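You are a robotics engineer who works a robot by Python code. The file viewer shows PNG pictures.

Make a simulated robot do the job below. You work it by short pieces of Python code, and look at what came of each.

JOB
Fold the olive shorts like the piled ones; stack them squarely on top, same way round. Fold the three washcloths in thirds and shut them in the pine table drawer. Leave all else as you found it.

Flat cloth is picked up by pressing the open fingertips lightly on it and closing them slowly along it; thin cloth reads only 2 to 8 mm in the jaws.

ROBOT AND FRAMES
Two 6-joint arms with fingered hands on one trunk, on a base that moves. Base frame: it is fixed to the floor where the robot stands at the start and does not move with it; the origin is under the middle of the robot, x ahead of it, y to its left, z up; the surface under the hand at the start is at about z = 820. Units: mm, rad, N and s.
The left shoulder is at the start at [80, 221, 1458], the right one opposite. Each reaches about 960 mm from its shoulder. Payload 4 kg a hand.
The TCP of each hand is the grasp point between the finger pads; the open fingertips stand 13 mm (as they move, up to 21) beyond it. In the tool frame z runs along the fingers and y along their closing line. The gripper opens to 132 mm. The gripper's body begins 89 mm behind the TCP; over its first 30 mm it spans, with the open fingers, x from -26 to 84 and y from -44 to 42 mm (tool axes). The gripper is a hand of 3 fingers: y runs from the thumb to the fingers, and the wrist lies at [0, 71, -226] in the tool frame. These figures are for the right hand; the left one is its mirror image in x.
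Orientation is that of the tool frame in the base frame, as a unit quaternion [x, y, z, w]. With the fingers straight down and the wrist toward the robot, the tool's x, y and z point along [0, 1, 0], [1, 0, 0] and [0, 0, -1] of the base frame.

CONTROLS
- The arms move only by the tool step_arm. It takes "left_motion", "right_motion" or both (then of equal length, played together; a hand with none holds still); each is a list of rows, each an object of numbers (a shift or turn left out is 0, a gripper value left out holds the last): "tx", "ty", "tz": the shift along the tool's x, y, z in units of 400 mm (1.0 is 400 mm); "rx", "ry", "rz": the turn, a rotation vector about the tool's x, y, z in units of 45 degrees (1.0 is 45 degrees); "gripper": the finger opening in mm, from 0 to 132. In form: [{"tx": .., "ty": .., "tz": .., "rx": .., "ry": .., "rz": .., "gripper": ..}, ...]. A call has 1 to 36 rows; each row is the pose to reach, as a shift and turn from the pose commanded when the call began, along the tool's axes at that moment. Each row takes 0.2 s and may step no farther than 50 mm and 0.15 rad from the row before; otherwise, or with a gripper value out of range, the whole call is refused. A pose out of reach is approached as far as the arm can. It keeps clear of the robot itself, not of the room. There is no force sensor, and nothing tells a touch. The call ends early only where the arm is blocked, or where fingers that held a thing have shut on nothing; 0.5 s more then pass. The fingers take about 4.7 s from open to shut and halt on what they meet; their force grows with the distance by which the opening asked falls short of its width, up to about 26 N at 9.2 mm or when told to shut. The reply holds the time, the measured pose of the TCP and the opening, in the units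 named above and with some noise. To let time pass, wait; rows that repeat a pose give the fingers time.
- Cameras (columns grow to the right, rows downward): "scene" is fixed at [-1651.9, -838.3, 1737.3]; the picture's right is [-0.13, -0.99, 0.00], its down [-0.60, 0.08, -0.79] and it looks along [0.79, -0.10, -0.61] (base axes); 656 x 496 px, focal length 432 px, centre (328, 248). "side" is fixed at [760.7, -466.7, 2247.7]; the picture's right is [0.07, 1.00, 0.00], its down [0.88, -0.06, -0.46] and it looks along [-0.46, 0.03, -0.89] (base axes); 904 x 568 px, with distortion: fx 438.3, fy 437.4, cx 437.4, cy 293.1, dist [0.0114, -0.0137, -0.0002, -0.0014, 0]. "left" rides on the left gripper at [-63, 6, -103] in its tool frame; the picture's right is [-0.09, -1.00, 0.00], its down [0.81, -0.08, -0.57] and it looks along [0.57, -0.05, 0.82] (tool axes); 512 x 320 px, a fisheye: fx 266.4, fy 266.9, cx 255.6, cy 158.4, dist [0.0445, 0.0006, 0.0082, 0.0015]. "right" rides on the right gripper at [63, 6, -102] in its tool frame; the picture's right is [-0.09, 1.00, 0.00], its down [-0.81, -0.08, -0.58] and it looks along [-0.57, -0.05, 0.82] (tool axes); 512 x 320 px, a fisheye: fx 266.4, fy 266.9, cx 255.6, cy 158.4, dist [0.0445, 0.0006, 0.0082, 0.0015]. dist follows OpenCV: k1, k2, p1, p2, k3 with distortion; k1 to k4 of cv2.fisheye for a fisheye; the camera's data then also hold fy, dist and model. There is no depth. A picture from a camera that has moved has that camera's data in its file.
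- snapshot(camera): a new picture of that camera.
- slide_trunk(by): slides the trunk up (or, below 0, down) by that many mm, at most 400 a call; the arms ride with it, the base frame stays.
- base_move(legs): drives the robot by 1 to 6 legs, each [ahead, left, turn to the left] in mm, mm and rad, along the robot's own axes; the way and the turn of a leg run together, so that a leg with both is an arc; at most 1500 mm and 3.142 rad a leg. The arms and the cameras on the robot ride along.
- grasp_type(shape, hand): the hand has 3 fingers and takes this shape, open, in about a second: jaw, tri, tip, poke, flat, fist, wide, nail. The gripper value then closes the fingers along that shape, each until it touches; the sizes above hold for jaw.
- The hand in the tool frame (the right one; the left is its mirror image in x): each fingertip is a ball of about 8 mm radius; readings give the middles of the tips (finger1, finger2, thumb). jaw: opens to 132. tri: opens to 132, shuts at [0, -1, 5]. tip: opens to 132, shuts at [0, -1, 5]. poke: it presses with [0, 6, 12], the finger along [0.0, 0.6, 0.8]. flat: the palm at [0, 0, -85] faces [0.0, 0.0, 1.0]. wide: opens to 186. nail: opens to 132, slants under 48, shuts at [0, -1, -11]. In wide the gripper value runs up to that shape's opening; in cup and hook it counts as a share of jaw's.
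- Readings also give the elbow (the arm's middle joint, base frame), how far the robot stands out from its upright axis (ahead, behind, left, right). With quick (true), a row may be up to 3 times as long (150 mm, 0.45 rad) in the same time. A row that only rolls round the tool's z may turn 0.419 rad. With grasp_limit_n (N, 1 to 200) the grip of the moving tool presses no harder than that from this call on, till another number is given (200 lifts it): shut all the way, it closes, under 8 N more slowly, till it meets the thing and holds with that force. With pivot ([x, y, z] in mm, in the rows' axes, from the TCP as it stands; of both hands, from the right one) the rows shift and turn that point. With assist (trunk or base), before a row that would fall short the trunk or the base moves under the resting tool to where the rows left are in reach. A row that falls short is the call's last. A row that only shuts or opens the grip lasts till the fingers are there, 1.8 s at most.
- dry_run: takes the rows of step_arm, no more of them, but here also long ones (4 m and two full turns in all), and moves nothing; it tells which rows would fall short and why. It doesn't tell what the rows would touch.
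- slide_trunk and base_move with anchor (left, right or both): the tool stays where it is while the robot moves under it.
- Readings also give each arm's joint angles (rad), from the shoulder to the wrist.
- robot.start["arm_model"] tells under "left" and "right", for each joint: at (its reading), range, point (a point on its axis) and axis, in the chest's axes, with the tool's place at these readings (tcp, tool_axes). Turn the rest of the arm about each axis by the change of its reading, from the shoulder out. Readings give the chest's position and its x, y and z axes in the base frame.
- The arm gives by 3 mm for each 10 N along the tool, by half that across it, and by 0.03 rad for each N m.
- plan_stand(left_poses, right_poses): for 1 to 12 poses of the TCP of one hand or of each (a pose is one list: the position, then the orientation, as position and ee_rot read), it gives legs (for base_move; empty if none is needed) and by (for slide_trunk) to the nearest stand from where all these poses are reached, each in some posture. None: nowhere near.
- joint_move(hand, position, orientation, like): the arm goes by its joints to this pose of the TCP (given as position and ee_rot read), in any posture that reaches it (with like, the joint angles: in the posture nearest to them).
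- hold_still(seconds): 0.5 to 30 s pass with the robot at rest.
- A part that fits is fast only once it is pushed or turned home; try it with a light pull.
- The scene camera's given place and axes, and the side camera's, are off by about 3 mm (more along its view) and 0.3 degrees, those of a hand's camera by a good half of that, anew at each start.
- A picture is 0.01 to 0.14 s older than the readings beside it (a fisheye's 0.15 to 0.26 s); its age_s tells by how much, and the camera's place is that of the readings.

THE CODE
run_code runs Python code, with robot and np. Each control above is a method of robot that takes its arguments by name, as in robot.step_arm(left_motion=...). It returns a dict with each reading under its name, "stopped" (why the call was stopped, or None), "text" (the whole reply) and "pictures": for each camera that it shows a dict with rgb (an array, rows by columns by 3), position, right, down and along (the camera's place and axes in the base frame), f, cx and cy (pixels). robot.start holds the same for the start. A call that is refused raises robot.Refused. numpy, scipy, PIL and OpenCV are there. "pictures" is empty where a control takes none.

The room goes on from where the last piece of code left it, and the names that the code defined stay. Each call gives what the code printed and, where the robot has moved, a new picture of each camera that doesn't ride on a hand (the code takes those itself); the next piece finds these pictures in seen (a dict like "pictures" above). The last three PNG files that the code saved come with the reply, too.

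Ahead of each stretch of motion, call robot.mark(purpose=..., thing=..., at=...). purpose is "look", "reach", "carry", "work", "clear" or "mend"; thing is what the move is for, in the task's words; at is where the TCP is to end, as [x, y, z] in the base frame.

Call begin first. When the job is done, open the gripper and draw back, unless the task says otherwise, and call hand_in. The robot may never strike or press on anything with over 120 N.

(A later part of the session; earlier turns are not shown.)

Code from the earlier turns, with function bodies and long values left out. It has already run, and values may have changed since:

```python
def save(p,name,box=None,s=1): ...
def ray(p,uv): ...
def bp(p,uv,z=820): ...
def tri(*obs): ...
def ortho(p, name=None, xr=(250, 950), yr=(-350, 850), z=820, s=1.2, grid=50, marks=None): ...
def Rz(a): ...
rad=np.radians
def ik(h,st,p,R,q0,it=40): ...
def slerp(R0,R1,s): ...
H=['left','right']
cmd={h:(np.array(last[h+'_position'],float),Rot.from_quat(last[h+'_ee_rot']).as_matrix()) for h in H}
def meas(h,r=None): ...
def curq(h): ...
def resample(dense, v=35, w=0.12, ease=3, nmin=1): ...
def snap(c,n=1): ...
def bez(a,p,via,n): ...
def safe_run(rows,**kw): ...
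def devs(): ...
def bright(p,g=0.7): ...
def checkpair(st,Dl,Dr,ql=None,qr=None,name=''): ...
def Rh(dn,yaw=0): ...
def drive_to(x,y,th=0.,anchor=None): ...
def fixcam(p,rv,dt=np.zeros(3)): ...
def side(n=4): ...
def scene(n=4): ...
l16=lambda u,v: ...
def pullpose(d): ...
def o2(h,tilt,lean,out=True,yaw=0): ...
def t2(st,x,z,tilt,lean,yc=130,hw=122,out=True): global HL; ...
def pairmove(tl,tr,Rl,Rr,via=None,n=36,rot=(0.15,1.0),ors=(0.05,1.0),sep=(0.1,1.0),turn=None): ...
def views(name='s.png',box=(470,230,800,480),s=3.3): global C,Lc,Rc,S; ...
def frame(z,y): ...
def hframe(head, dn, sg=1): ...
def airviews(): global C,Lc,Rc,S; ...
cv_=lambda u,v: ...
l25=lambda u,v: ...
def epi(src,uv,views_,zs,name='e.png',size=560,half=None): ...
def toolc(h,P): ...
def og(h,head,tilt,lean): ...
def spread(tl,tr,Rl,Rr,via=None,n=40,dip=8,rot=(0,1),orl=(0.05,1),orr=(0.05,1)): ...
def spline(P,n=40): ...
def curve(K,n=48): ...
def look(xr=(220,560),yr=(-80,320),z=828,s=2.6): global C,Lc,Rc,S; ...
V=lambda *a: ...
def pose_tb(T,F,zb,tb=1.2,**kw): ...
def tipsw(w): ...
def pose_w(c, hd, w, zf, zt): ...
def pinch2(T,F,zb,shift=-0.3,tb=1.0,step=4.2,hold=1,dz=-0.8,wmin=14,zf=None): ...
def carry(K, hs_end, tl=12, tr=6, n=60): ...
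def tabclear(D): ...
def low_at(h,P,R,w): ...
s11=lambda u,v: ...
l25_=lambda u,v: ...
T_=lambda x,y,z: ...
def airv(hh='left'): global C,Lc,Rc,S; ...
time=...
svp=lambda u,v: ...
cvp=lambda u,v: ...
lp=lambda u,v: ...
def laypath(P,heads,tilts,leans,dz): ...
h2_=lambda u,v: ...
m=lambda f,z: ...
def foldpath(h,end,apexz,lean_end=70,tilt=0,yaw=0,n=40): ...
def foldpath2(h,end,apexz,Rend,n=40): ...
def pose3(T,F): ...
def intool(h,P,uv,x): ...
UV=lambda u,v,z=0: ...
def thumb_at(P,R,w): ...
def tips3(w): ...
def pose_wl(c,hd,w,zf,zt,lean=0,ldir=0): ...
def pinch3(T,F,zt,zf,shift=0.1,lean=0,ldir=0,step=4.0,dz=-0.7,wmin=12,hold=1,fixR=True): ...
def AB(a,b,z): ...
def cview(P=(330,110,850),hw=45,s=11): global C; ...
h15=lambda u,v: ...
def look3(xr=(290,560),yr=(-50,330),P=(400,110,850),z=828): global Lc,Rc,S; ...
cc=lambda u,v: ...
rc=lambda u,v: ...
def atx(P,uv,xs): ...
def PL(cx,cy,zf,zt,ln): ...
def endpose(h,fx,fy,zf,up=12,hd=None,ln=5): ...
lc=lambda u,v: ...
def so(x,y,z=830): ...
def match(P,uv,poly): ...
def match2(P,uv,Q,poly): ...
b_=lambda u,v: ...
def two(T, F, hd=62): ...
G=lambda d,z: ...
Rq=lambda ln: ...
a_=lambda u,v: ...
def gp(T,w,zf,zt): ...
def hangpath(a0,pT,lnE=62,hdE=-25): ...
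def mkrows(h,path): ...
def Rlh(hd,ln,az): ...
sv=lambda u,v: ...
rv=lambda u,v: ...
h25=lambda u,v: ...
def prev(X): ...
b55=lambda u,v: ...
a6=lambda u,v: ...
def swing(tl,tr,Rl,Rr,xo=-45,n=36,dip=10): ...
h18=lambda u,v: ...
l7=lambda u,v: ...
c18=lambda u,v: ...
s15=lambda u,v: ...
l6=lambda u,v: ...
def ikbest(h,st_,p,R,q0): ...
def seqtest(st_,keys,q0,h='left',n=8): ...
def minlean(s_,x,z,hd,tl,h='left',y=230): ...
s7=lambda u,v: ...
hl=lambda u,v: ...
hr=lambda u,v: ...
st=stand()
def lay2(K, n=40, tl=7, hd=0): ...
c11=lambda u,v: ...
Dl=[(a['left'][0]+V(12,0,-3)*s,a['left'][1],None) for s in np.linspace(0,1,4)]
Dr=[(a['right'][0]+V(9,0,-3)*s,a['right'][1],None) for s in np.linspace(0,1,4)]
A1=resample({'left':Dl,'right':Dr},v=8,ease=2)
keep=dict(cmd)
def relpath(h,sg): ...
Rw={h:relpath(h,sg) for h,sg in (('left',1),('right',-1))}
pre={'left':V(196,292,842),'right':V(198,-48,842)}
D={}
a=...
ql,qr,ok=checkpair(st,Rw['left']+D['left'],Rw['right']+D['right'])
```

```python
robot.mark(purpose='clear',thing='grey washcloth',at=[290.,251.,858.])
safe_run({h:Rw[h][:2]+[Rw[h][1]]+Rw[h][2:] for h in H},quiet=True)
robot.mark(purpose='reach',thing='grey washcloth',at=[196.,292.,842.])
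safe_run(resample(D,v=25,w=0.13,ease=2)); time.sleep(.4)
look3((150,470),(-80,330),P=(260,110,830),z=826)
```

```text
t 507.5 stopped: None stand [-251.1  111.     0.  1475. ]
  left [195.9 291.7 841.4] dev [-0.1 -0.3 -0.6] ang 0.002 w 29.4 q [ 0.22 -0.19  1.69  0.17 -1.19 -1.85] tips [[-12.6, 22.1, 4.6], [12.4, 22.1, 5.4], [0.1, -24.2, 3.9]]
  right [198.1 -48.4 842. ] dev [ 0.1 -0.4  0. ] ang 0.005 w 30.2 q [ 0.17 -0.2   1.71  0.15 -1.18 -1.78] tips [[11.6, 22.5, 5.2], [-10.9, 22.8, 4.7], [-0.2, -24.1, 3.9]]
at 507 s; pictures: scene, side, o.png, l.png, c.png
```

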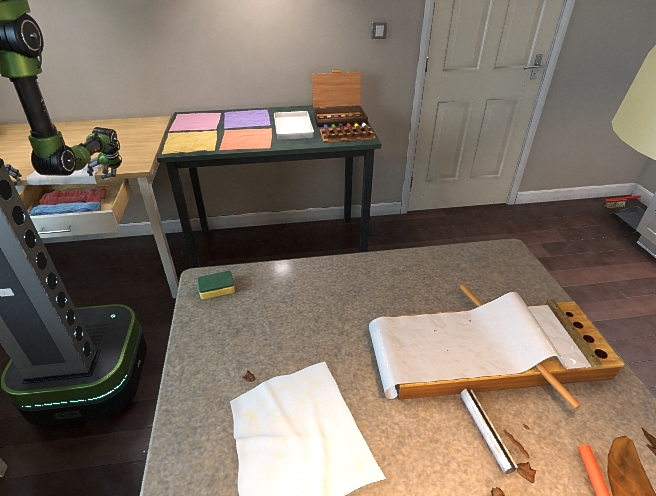

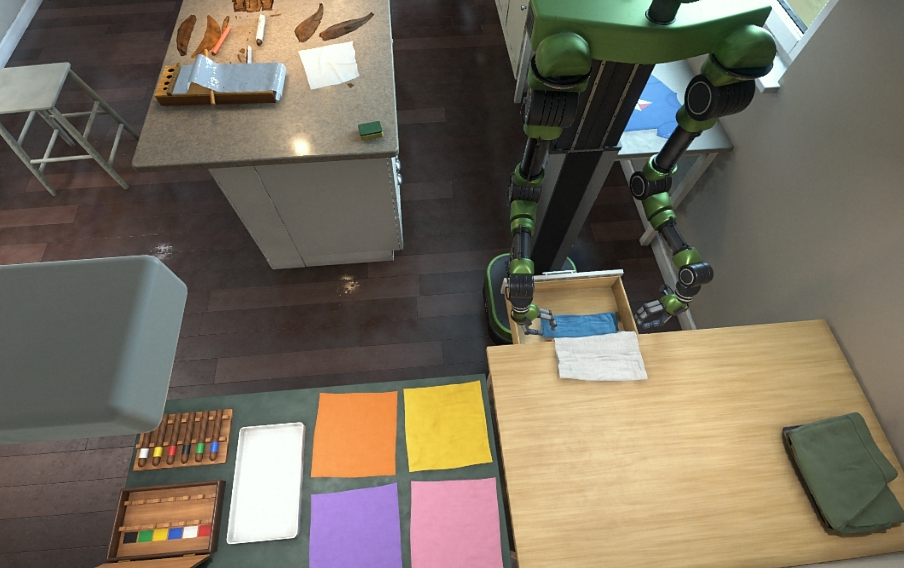

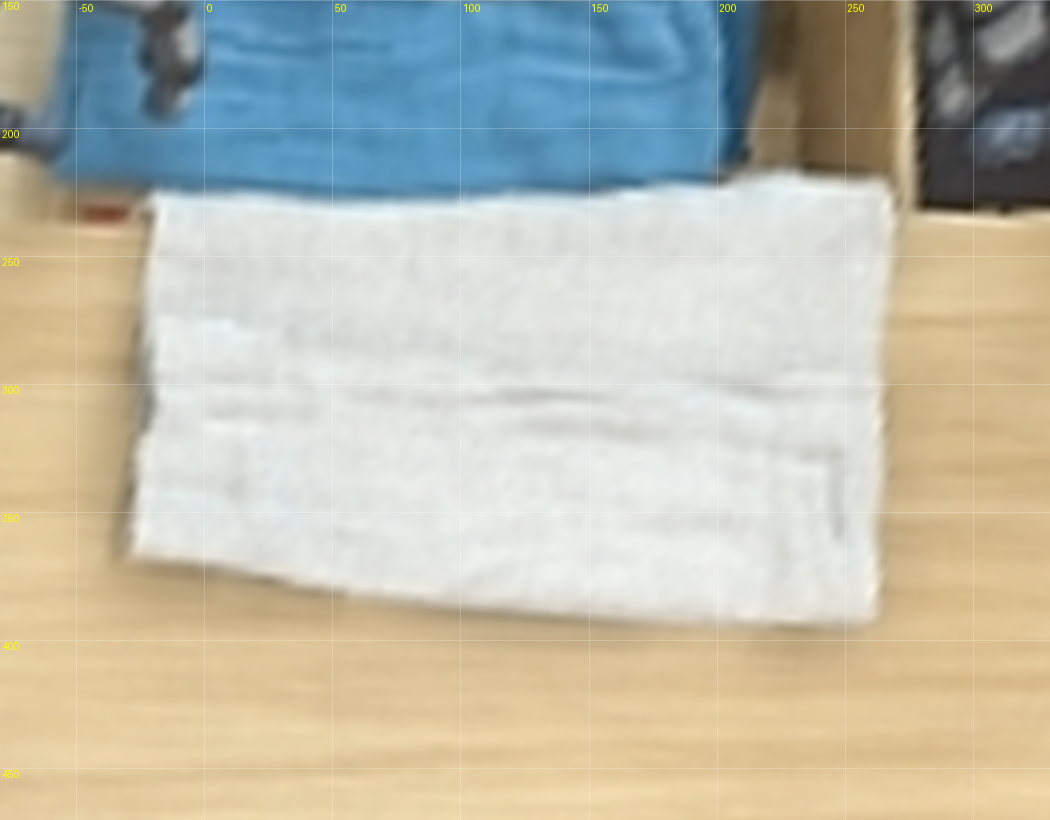

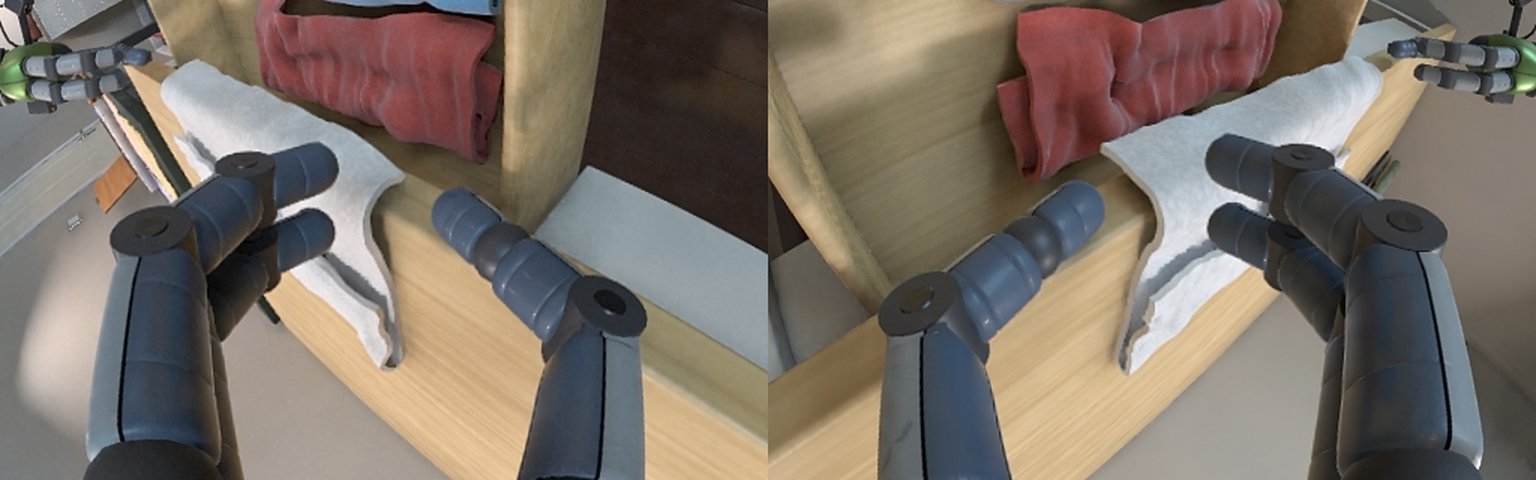

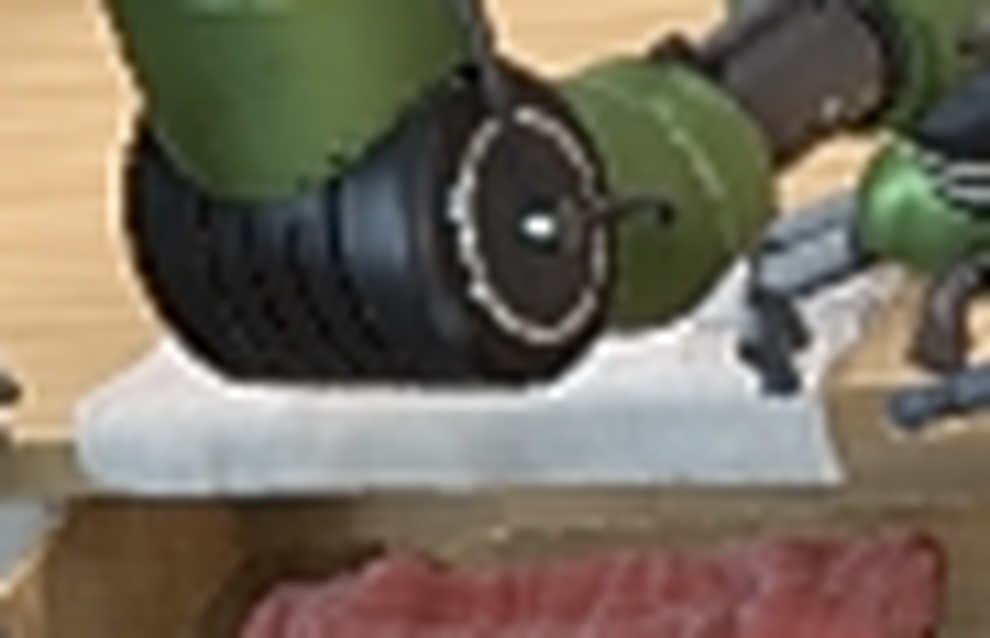

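```python
Lc=snap('left',6); Rc=snap('right',6)
save(bright(Lc,.85),'l.png',(90,20,350,270),4); save(bright(Rc,.85),'r.png',(170,20,430,270),4)
```

```text
at 507 s; pictures: l.png, r.png
```

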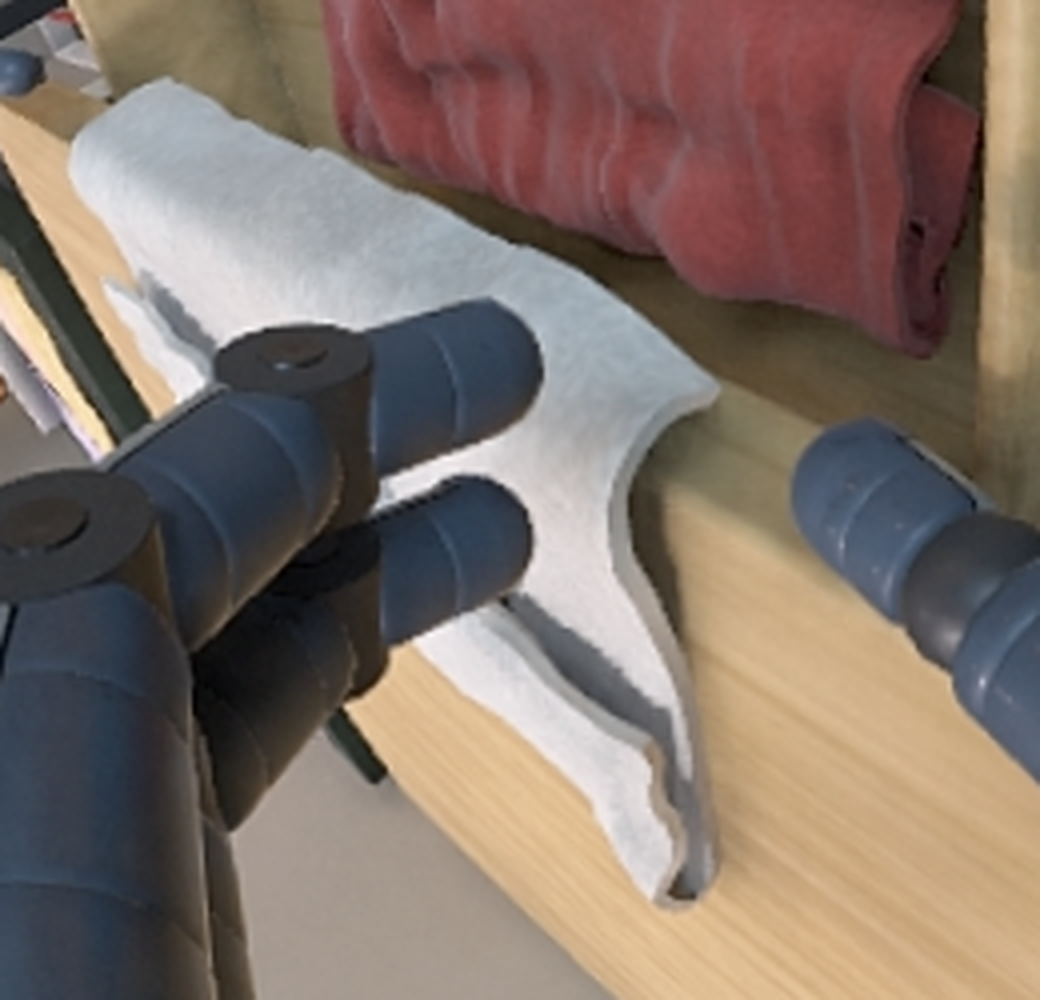

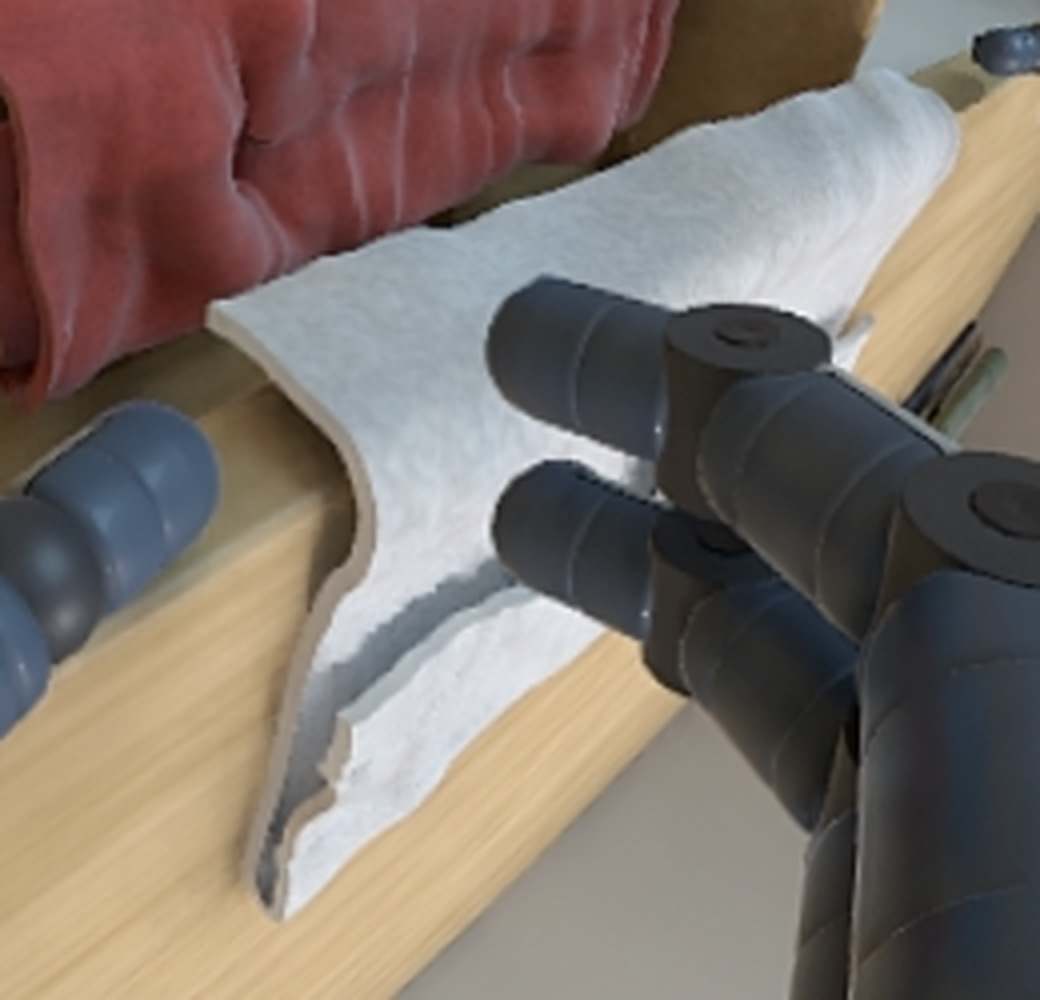

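```python
l4=lambda u,v:(90+u/4-.38,20+v/4-.38); r4=lambda u,v:(170+u/4-.38,20+v/4-.38)
def aty(P,uv,y): d=ray(P,uv); return P['position']+d*(y-P['position'][1])/d[1]
print('right corner',tri((Lc,l4(166,77)),(Rc,r4(210,308))))
print('left corner',tri((Lc,l4(720,390)),(Rc,r4(878,68))))
print('flap R',tri((Lc,l4(104,280)),(Rc,r4(340,715))),'flap L',tri((Lc,l4(655,742)),(Rc,r4(873,316))))
for y in (264,268):
    print('L',y,[aty(Lc,l4(*uv),y).round().tolist() for uv in ((718,395),(670,415),(635,460),(620,520),(630,575),(665,640),(690,720),(705,860),(675,905))])
for y in (-18,-22):
    print('R',y,[aty(Rc,r4(*uv),y).round().tolist() for uv in ((210,315),(270,365),(335,435),(365,510),(358,565),(315,625),(285,720),(255,870),(280,915))])
print('edge L',[bp(Lc,l4(*uv),820).round() for uv in ((680,495),(800,565))],'edge R',[bp(Rc,r4(*uv),820).round() for uv in ((320,495),(130,615))])
```

```text
right corner (array([221.87, -18.15, 784.71]), [0.26000730143940914, 0.26000730143950607])
left corner (array([219.63, 261.99, 800.23]), [5.590973737788523, 5.590973737788586])
flap R (array([279.19, -24.97, 836.59]), [1.0045634326693953, 1.0045634326692827]) flap L (array([298.17, 259.28, 834.92]), [0.8997560581357392, 0.8997560581358699])
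L 264 [[222.0, 264.0, 807.0], [218.0, 264.0, 817.0], [221.0, 264.0, 825.0], [230.0, 264.0, 831.0], [242.0, 264.0, 832.0], [264.0, 264.0, 828.0], [293.0, 264.0, 827.0], [351.0, 264.0, 834.0], [358.0, 264.0, 846.0]]
L 268 [[217.0, 268.0, 810.0], [214.0, 268.0, 820.0], [217.0, 268.0, 828.0], [225.0, 268.0, 833.0], [237.0, 268.0, 834.0], [258.0, 268.0, 831.0], [285.0, 268.0, 830.0], [341.0, 268.0, 836.0], [348.0, 268.0, 848.0]]
R -18 [[223.0, -18.0, 785.0], [224.0, -18.0, 800.0], [227.0, -18.0, 816.0], [237.0, -18.0, 825.0], [249.0, -18.0, 827.0], [273.0, -18.0, 820.0], [311.0, -18.0, 818.0], [392.0, -18.0, 818.0], [404.0, -18.0, 830.0]]
R -22 [[219.0, -22.0, 789.0], [219.0, -22.0, 804.0], [222.0, -22.0, 819.0], [231.0, -22.0, 828.0], [244.0, -22.0, 829.0], [266.0, -22.0, 823.0], [302.0, -22.0, 821.0], [381.0, -22.0, 821.0], [392.0, -22.0, 833.0]]
edge L [array([232., 266., 820.]), array([232., 291., 820.])] edge R [array([234., -24., 820.]), array([235., -61., 820.])]
at 507 s; pictures: none, as the robot has not moved
```

```python
print('slab low L',[atx(Lc,l4(*uv),(232,)) for uv in ((730,385),(820,428))],'R',[atx(Rc,r4(*uv),(234,)) for uv in ((270,385),(195,420))])
print('hem via L',[atx(Lc,l4(*uv),(220,)) for uv in ((640,310),(560,258),(420,195),(320,150))])
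print('drawer side',[bp(Lc,hl(*uv),780).round() for uv in ((503,100),(502,190))],[bp(Lc,hl(*uv),780).round() for uv in ((533,60),)])
def Rhook(h,yaw,pitch,roll=0):
    sg=1 if h=='left' else -1
    z=V(np.sin(rad(yaw))*np.cos(rad(pitch)),-sg*np.cos(rad(yaw))*np.cos(rad(pitch)),-np.sin(rad(pitch)))
    y=V(0,0,1)-z*z[2]; y/=np.linalg.norm(y); R=np.stack([np.cross(y,z),y,z],1)
    return R@Rz(rad(roll*sg))
def digits(p,R,w):
    t=tips3(w); out=[]
    for i,s in ((0,1),(1,1),(2,-1)):
        k=t[i]+V(0,s*30,-54); b=V(t[i][0],s*35,-110)
        pts=[(t[i]+(k-t[i])*f,8.2+4.8*f) for f in np.linspace(0,1,9)]+[(k+(b-k)*f,13) for f in (.3,.6,1)]
        out.append([(p+R@a,r) for a,r in pts])
    return out
def boxd(P,lo,hi): return np.linalg.norm(np.maximum(np.maximum(lo-P,P-hi),0))
def clear(p,R,w,ex):
    B={'slab':(V(ex,-256,794),V(950,960,820)),'sideL':(V(-30,291,690),V(400,306,780)),'sideR':(V(-30,-140,690),V(400,-125,780))}
    d=digits(p,R,w); return {k:[round(min(boxd(P,*b)-r for P,r in dd),1) for dd in d] for k,b in B.items()}
Rr=Rhook('right',24,30); w=48
for T in ((232,-36,783),(235,-2,783.5),(228,-2,786.5),(224.5,-2,792),(223,-2,800),(214,-2,806),(204,-2,812)):
    p=thumb_at(T,Rr,w); print(T,p.round(),(p+Rr@tips3(w).T[:,0]).round(),(p+Rr@tips3(w).T[:,1]).round(),clear(p,Rr,w,234), ik('right',st,p,Rr,curq('right'))[0].round(2))
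```

```text
slab low L [[[232.0, 255.0, 796.0]], [[232.0, 275.0, 795.0]]] R [[[234.0, -13.0, 795.0]], [[234.0, -29.0, 795.0]]]
hem via L [[[220.0, 239.0, 799.0]], [[220.0, 213.0, 796.0]], [[220.0, 163.0, 795.0]], [[220.0, 114.0, 793.0]]]
drawer side [array([187., 294., 780.]), array([231., 296., 780.])] [array([168., 305., 780.])]
(232, -36, 783) [237. -24. 813.] [235.  -1. 838.] [257. -10. 838.] {'slab': [np.float64(10.0), np.float64(10.0), np.float64(3.0)], 'sideL': [np.float64(289.1), np.float64(298.7), np.float64(318.8)], 'sideR': [np.float64(110.3), np.float64(107.9), np.float64(16.9)]} [ 0.18 -0.06  1.41  0.35 -1.29 -1.42]
(235, -2, 783.5) [240.  10. 814.] [238.  33. 839.] [260.  24. 839.] {'slab': [np.float64(10.5), np.float64(10.5), np.float64(1.8)], 'sideL': [np.float64(255.9), np.float64(265.5), np.float64(284.8)], 'sideR': [np.float64(124.3), np.float64(119.7), np.float64(45.7)]} [ 0.08 -0.06  1.42  0.34 -1.26 -1.32]
(228, -2, 786.5) [233.  10. 817.] [231.  33. 842.] [253.  24. 842.] {'slab': [np.float64(13.7), np.float64(13.5), np.float64(1.4)], 'sideL': [np.float64(256.6), np.float64(266.1), np.float64(284.9)], 'sideR': [np.float64(126.9), np.float64(122.3), np.float64(47.6)]} [ 0.08 -0.08  1.45  0.34 -1.27 -1.32]
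(224.5, -2, 792) [230.  10. 822.] [227.  33. 847.] [249.  24. 847.] {'slab': [np.float64(19.8), np.float64(19.0), np.float64(1.5)], 'sideL': [np.float64(258.0), np.float64(267.4), np.float64(285.0)], 'sideR': [np.float64(131.7), np.float64(127.3), np.float64(50.3)]} [ 0.08 -0.09  1.48  0.34 -1.28 -1.31]
(223, -2, 800) [228.  10. 830.] [226.  33. 855.] [248.  24. 855.] {'slab': [np.float64(27.9), np.float64(27.0), np.float64(2.8)], 'sideL': [np.float64(260.1), np.float64(269.5), np.float64(285.5)], 'sideR': [np.float64(138.8), np.float64(134.6), np.float64(54.3)]} [ 0.08 -0.1   1.51  0.34 -1.31 -1.3 ]
(214, -2, 806) [219.  10. 836.] [217.  33. 861.] [239.  24. 861.] {'slab': [np.float64(36.5), np.float64(33.0), np.float64(11.8)], 'sideL': [np.float64(261.8), np.float64(271.2), np.float64(286.0)], 'sideR': [np.float64(144.2), np.float64(140.1), np.float64(57.8)]} [ 0.09 -0.13  1.56  0.34 -1.32 -1.3 ]
(204, -2, 812) [209.  10. 842.] [207.  33. 867.] [229.  24. 867.] {'slab': [np.float64(46.3), np.float64(39.3), np.float64(21.8)], 'sideL': [np.float64(263.7), np.float64(273.0), np.float64(286.5)], 'sideR': [np.float64(149.6), np.float64(145.7), np.float64(61.3)]} [ 0.09 -0.16  1.61  0.34 -1.34 -1.3 ]
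at 507 s; pictures: none, as the robot has not moved
```

```python
w=54.
robot.mark(purpose='reach',thing='grey washcloth',at=[228.,10.,832.])
p1=thumb_at((226,-42,783),Rr,w)
n=16; pts=bez(cmd['right'][0],p1,[V(203,-52,836),p1+V(-8,-8,4)],n)
Dp=[(pts[i],slerp(cmd['right'][1],Rr,i/n),w) for i in range(n+1)]
A1=resample({'right':Dp},v=10,w=0.07,ease=2)['right']
A2=[(thumb_at(T,Rr,w),Rr,w) for T in ((231,-34,783),(234.5,-24,783),(235.5,-12,783),(235,-3,783.5),(232,-1,785),(227.5,-1,787),(224,-1,792),(222.5,-1,798),(221,-1,802))]
print(len(A1),min(min(clear(p,R,w,234)['slab']) for p,R,g in A1+A2),min(min(clear(p,R,w,234)['sideR']) for p,R,g in A1+A2))
safe_run({'right':A1+A2}); time.sleep(.4)
Rc=snap('right',5); Lc=snap('left',4); save(bright(Rc,.85),'r.png',(110,20,430,270),3.5); save(bright(Lc,.85),'l.png',(40,0,300,160),4)
```

```text
10 1.0 6.6
t 511.7 stopped: None stand [-251.1  111.     0.  1475. ]
  left [196.  291.7 841.3] dev [ 0.  -0.3 -0.7] ang 0.005 w 29.4 q [ 0.22 -0.19  1.69  0.17 -1.19 -1.85] tips [[-12.6, 22.1, 4.6], [12.4, 22.1, 5.4], [0.1, -24.2, 3.9]]
  right [226.7  12.  834.5] dev [-0.15 -0.13 -0.19] ang 0.005 w 53.8 q [ 0.08 -0.1   1.52  0.34 -1.31 -1.29] tips [[11.8, 34.9, 6.5], [-12.4, 35.1, 5.3], [0.0, -36.3, 4.6]]
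at 512 s; pictures: scene, side, r.png, l.png
```

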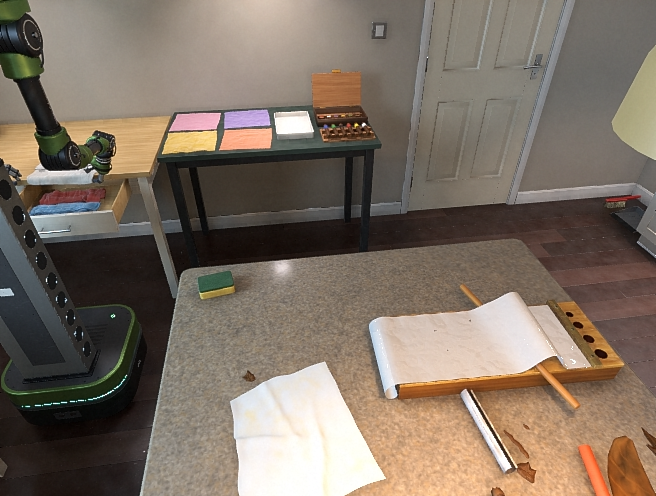

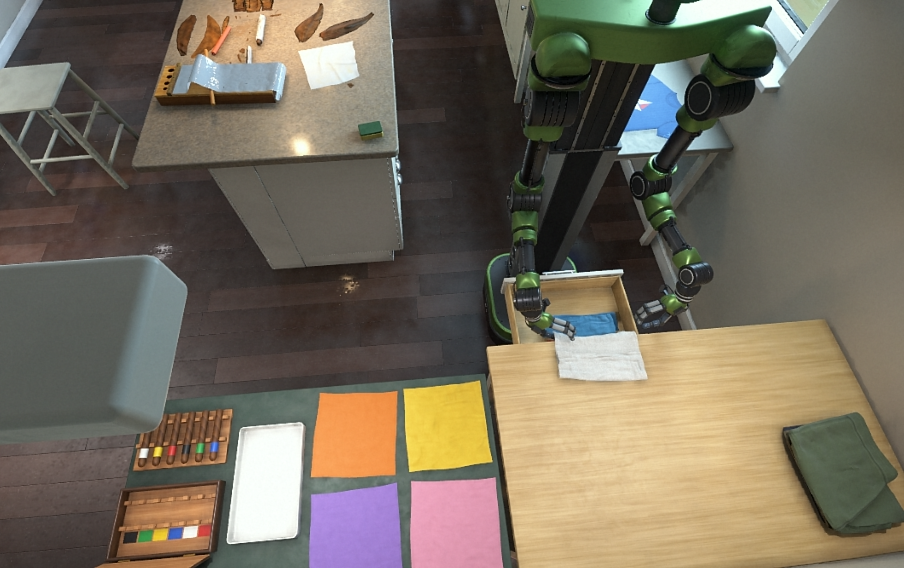

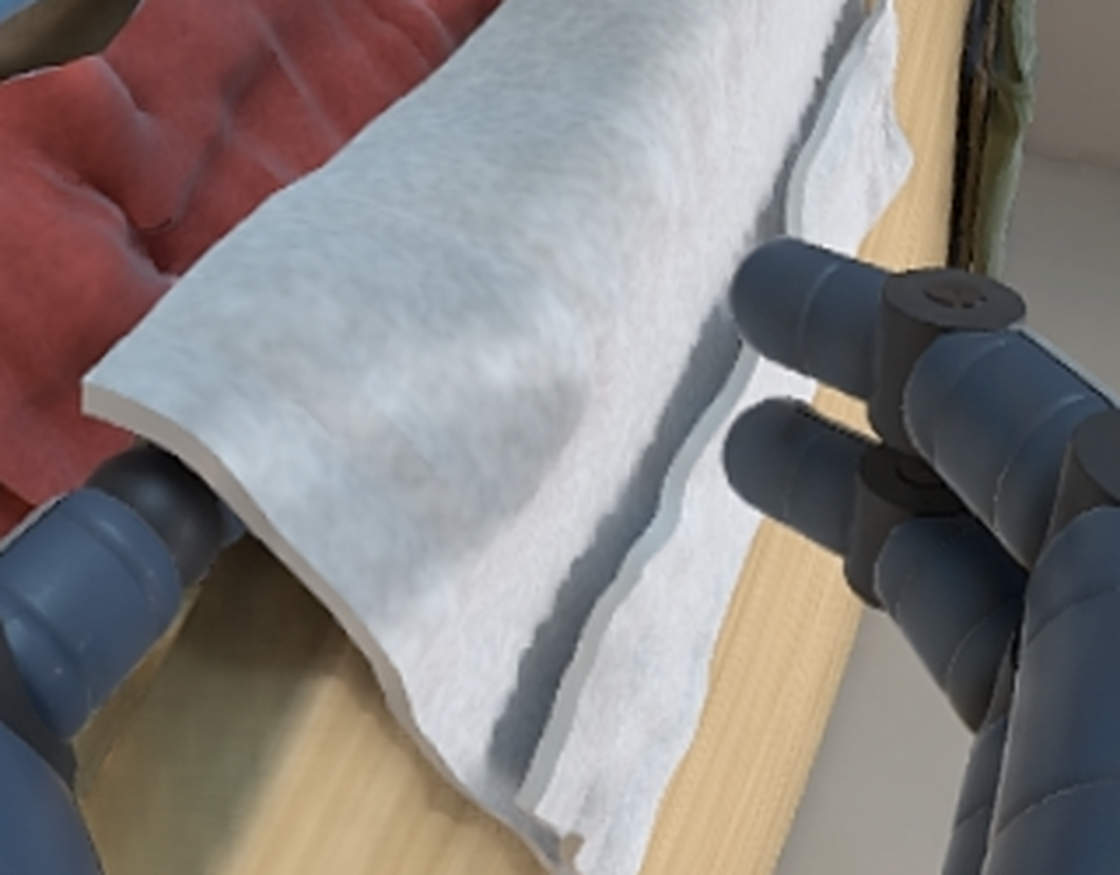

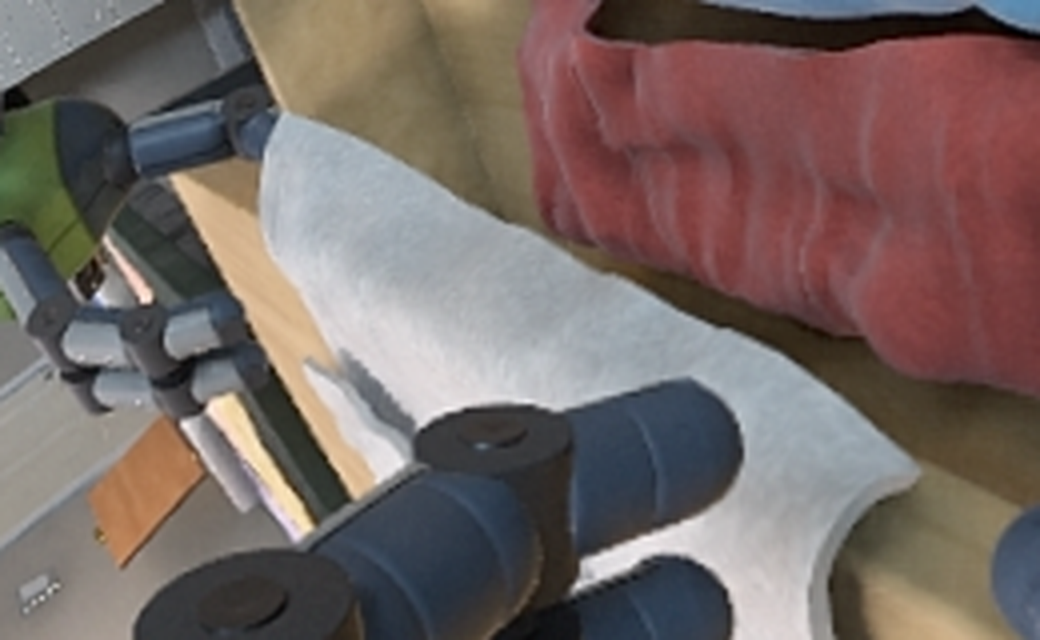

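```python
r35=lambda u,v:(110+u/3.5-.36,20+v/3.5-.36)
print(tri((Rc,r35(84,395)),(Lc,(40+279/4-.38,110/4-.38))))
p,R=meas('right'); print('thumb',p+R@V(0,-36.3,4.6))
for y in (-18,-22): print([aty(Rc,r35(*uv),y).round().tolist() for uv in ((84,398),(170,430),(250,510),(340,620),(400,700),(470,810))])
print('flap',aty(Rc,r35(528,803),-25))
```

```text
(array([191.5 , -14.83, 806.8 ]), [0.06670089318146752, 0.06670089318141983])
thumb [220.95  -1.1  800.82]
[[185.0, -18.0, 817.0], [186.0, -18.0, 829.0], [200.0, -18.0, 829.0], [230.0, -18.0, 824.0], [270.0, -18.0, 814.0], [430.0, -18.0, 767.0]]
[[176.0, -22.0, 830.0], [177.0, -22.0, 840.0], [188.0, -22.0, 841.0], [213.0, -22.0, 836.0], [245.0, -22.0, 829.0], [376.0, -22.0, 790.0]]
flap [273.19 -25.   841.28]
at 512 s; pictures: none, as the robot has not moved
```

```python
Rr2=Rhook('right',14,36); rows=[]; ws_=list(np.arange(49,8,-5.))+[4,0,0]
for i,w in enumerate(ws_):
    s=min(1,(i+1)/5); R=slerp(Rr,Rr2,s); T=V(221,-1,802)+(V(205,0,813)-V(221,-1,802))*s
    rows.append((thumb_at(T,R,max(w+3.5,8)),R,float(w)))
print(min(min(clear(p,R,max(g,8),234)['slab']) for p,R,g in rows))
safe_run({'right':rows}); time.sleep(.4)
Rc=snap('right',5); Lc=snap('left',4); save(bright(Rc,.85),'r.png',(110,20,430,270),3.5); save(bright(Lc,.85),'l.png',(40,0,300,160),4)
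```

```text
7.7
t 514.8 stopped: None stand [-251.1  111.     0.  1475. ]
  left [196.  291.9 841.6] dev [ 0.  -0.1 -0.4] ang 0.005 w 29.4 q [ 0.22 -0.19  1.7   0.17 -1.19 -1.85] tips [[-12.6, 22.1, 4.6], [12.4, 22.1, 5.4], [0.1, -24.2, 3.9]]
  right [206.4   6.  823.7] dev [-0.25 -0.63  0.21] ang 0.004 w 4.5 q [ 0.07 -0.07  1.51  0.24 -1.4  -1.43] tips [[11.7, 8.1, 4.2], [-12.9, 7.8, 4.0], [0.8, -7.5, 2.3]]
at 515 s; pictures: scene, side, r.png, l.png
```

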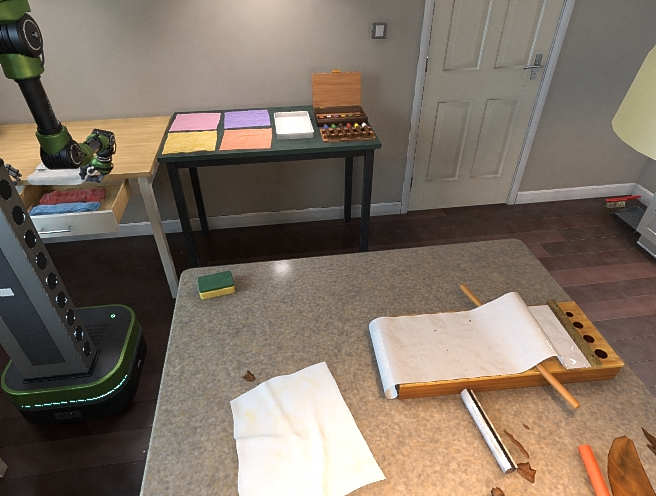

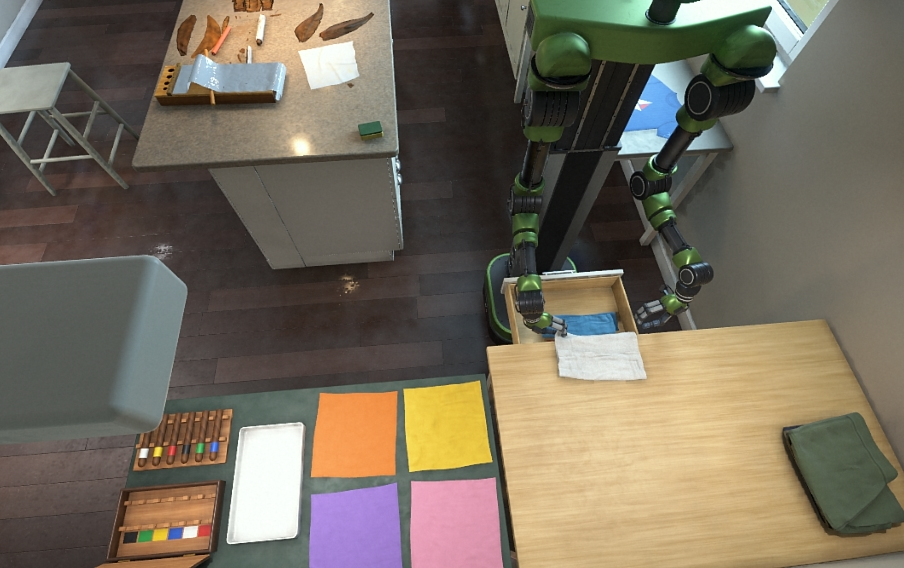

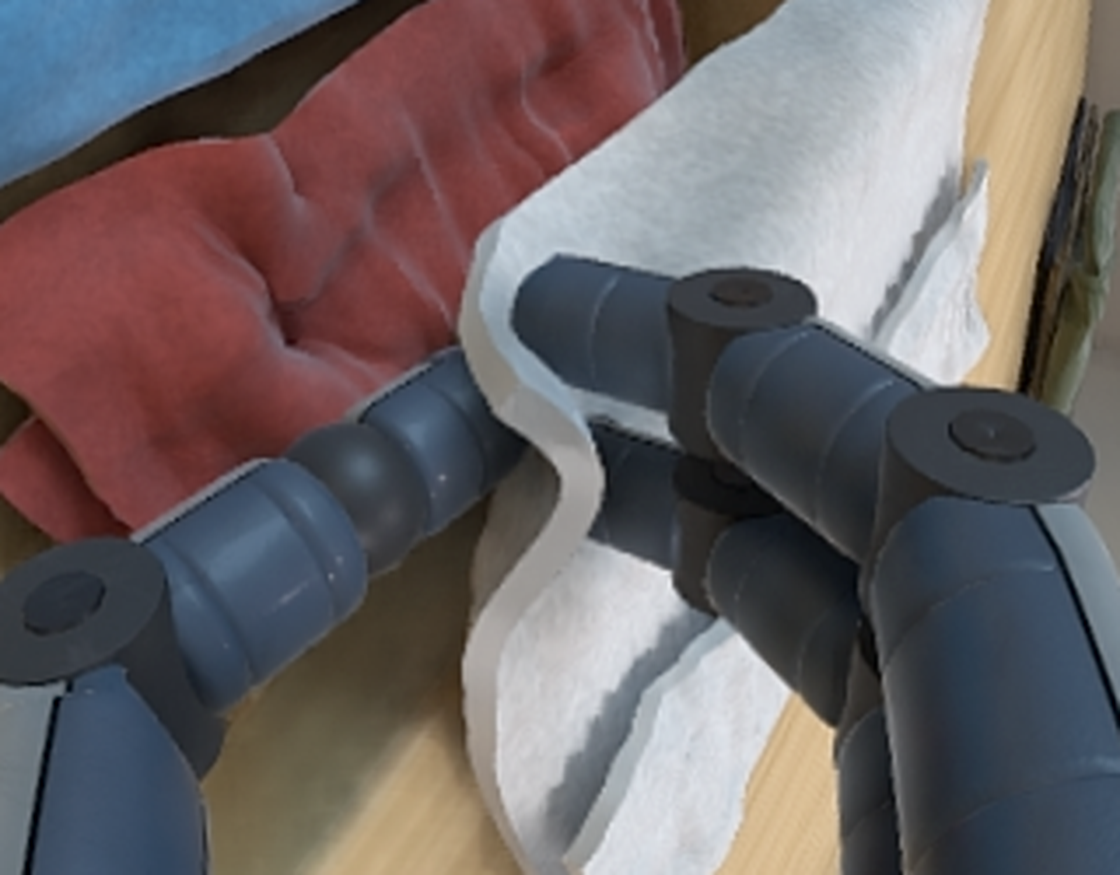

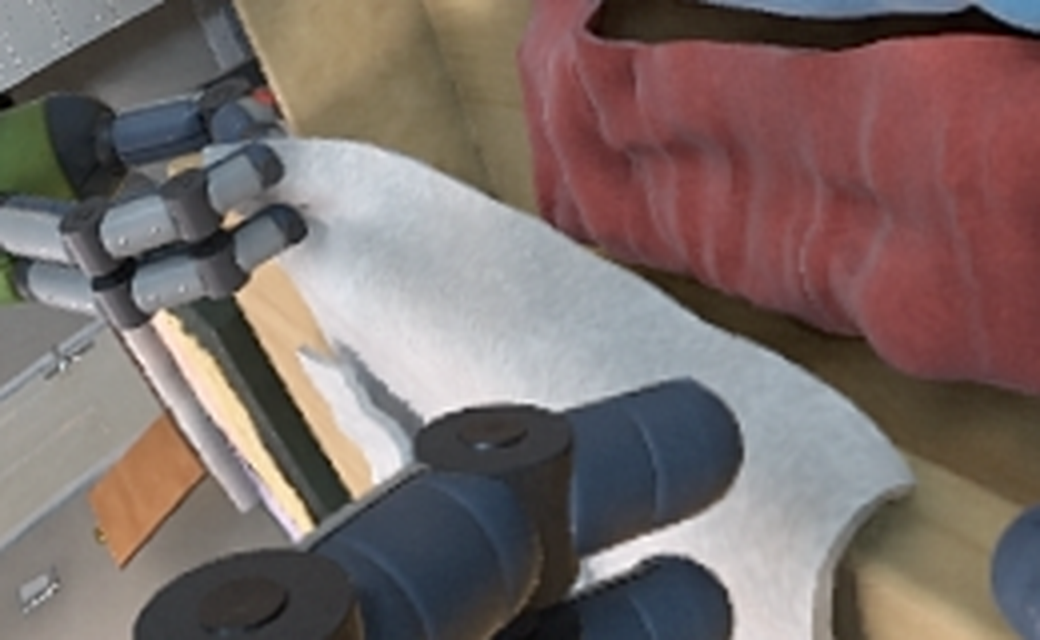

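```python
robot.mark(purpose='work',thing='grey washcloth',at=[205.,-32.,827.])
p,R=cmd['right']
safe_run({'right':[(p+V(-1.5,-38,3)*s,R,None) for s in (.08,.25,.45,.65,.83,.95,1)]}); time.sleep(.4)
S=side(6); ortho(bright(S,.85),'o.png',(150,430),(-110,330),z=826,s=2.4)
Rc=snap('right',5); Lc=snap('left',5); save(bright(Rc,.85),'r.png',(170,0,430,250),4); save(bright(Lc,.85),'l.png',(60,20,350,270),4)
```

```text
t 516.6 stopped: None stand [-251.1  111.     0.  1475. ]
  left [196.  291.9 841.7] dev [ 0.  -0.1 -0.3] ang 0.005 w 29.4 q [ 0.22 -0.19  1.7   0.17 -1.19 -1.85] tips [[-12.6, 22.1, 4.6], [12.4, 22.1, 5.4], [0.1, -24.2, 3.9]]
  right [204.8 -31.5 826.5] dev [-0.35 -0.13  0.01] ang 0.004 w 4.5 q [ 0.18 -0.07  1.51  0.24 -1.43 -1.53] tips [[11.7, 8.1, 4.2], [-12.9, 7.8, 4.0], [0.0, -6.5, 2.0]]
at 517 s; pictures: scene, side, o.png, r.png, l.png
```

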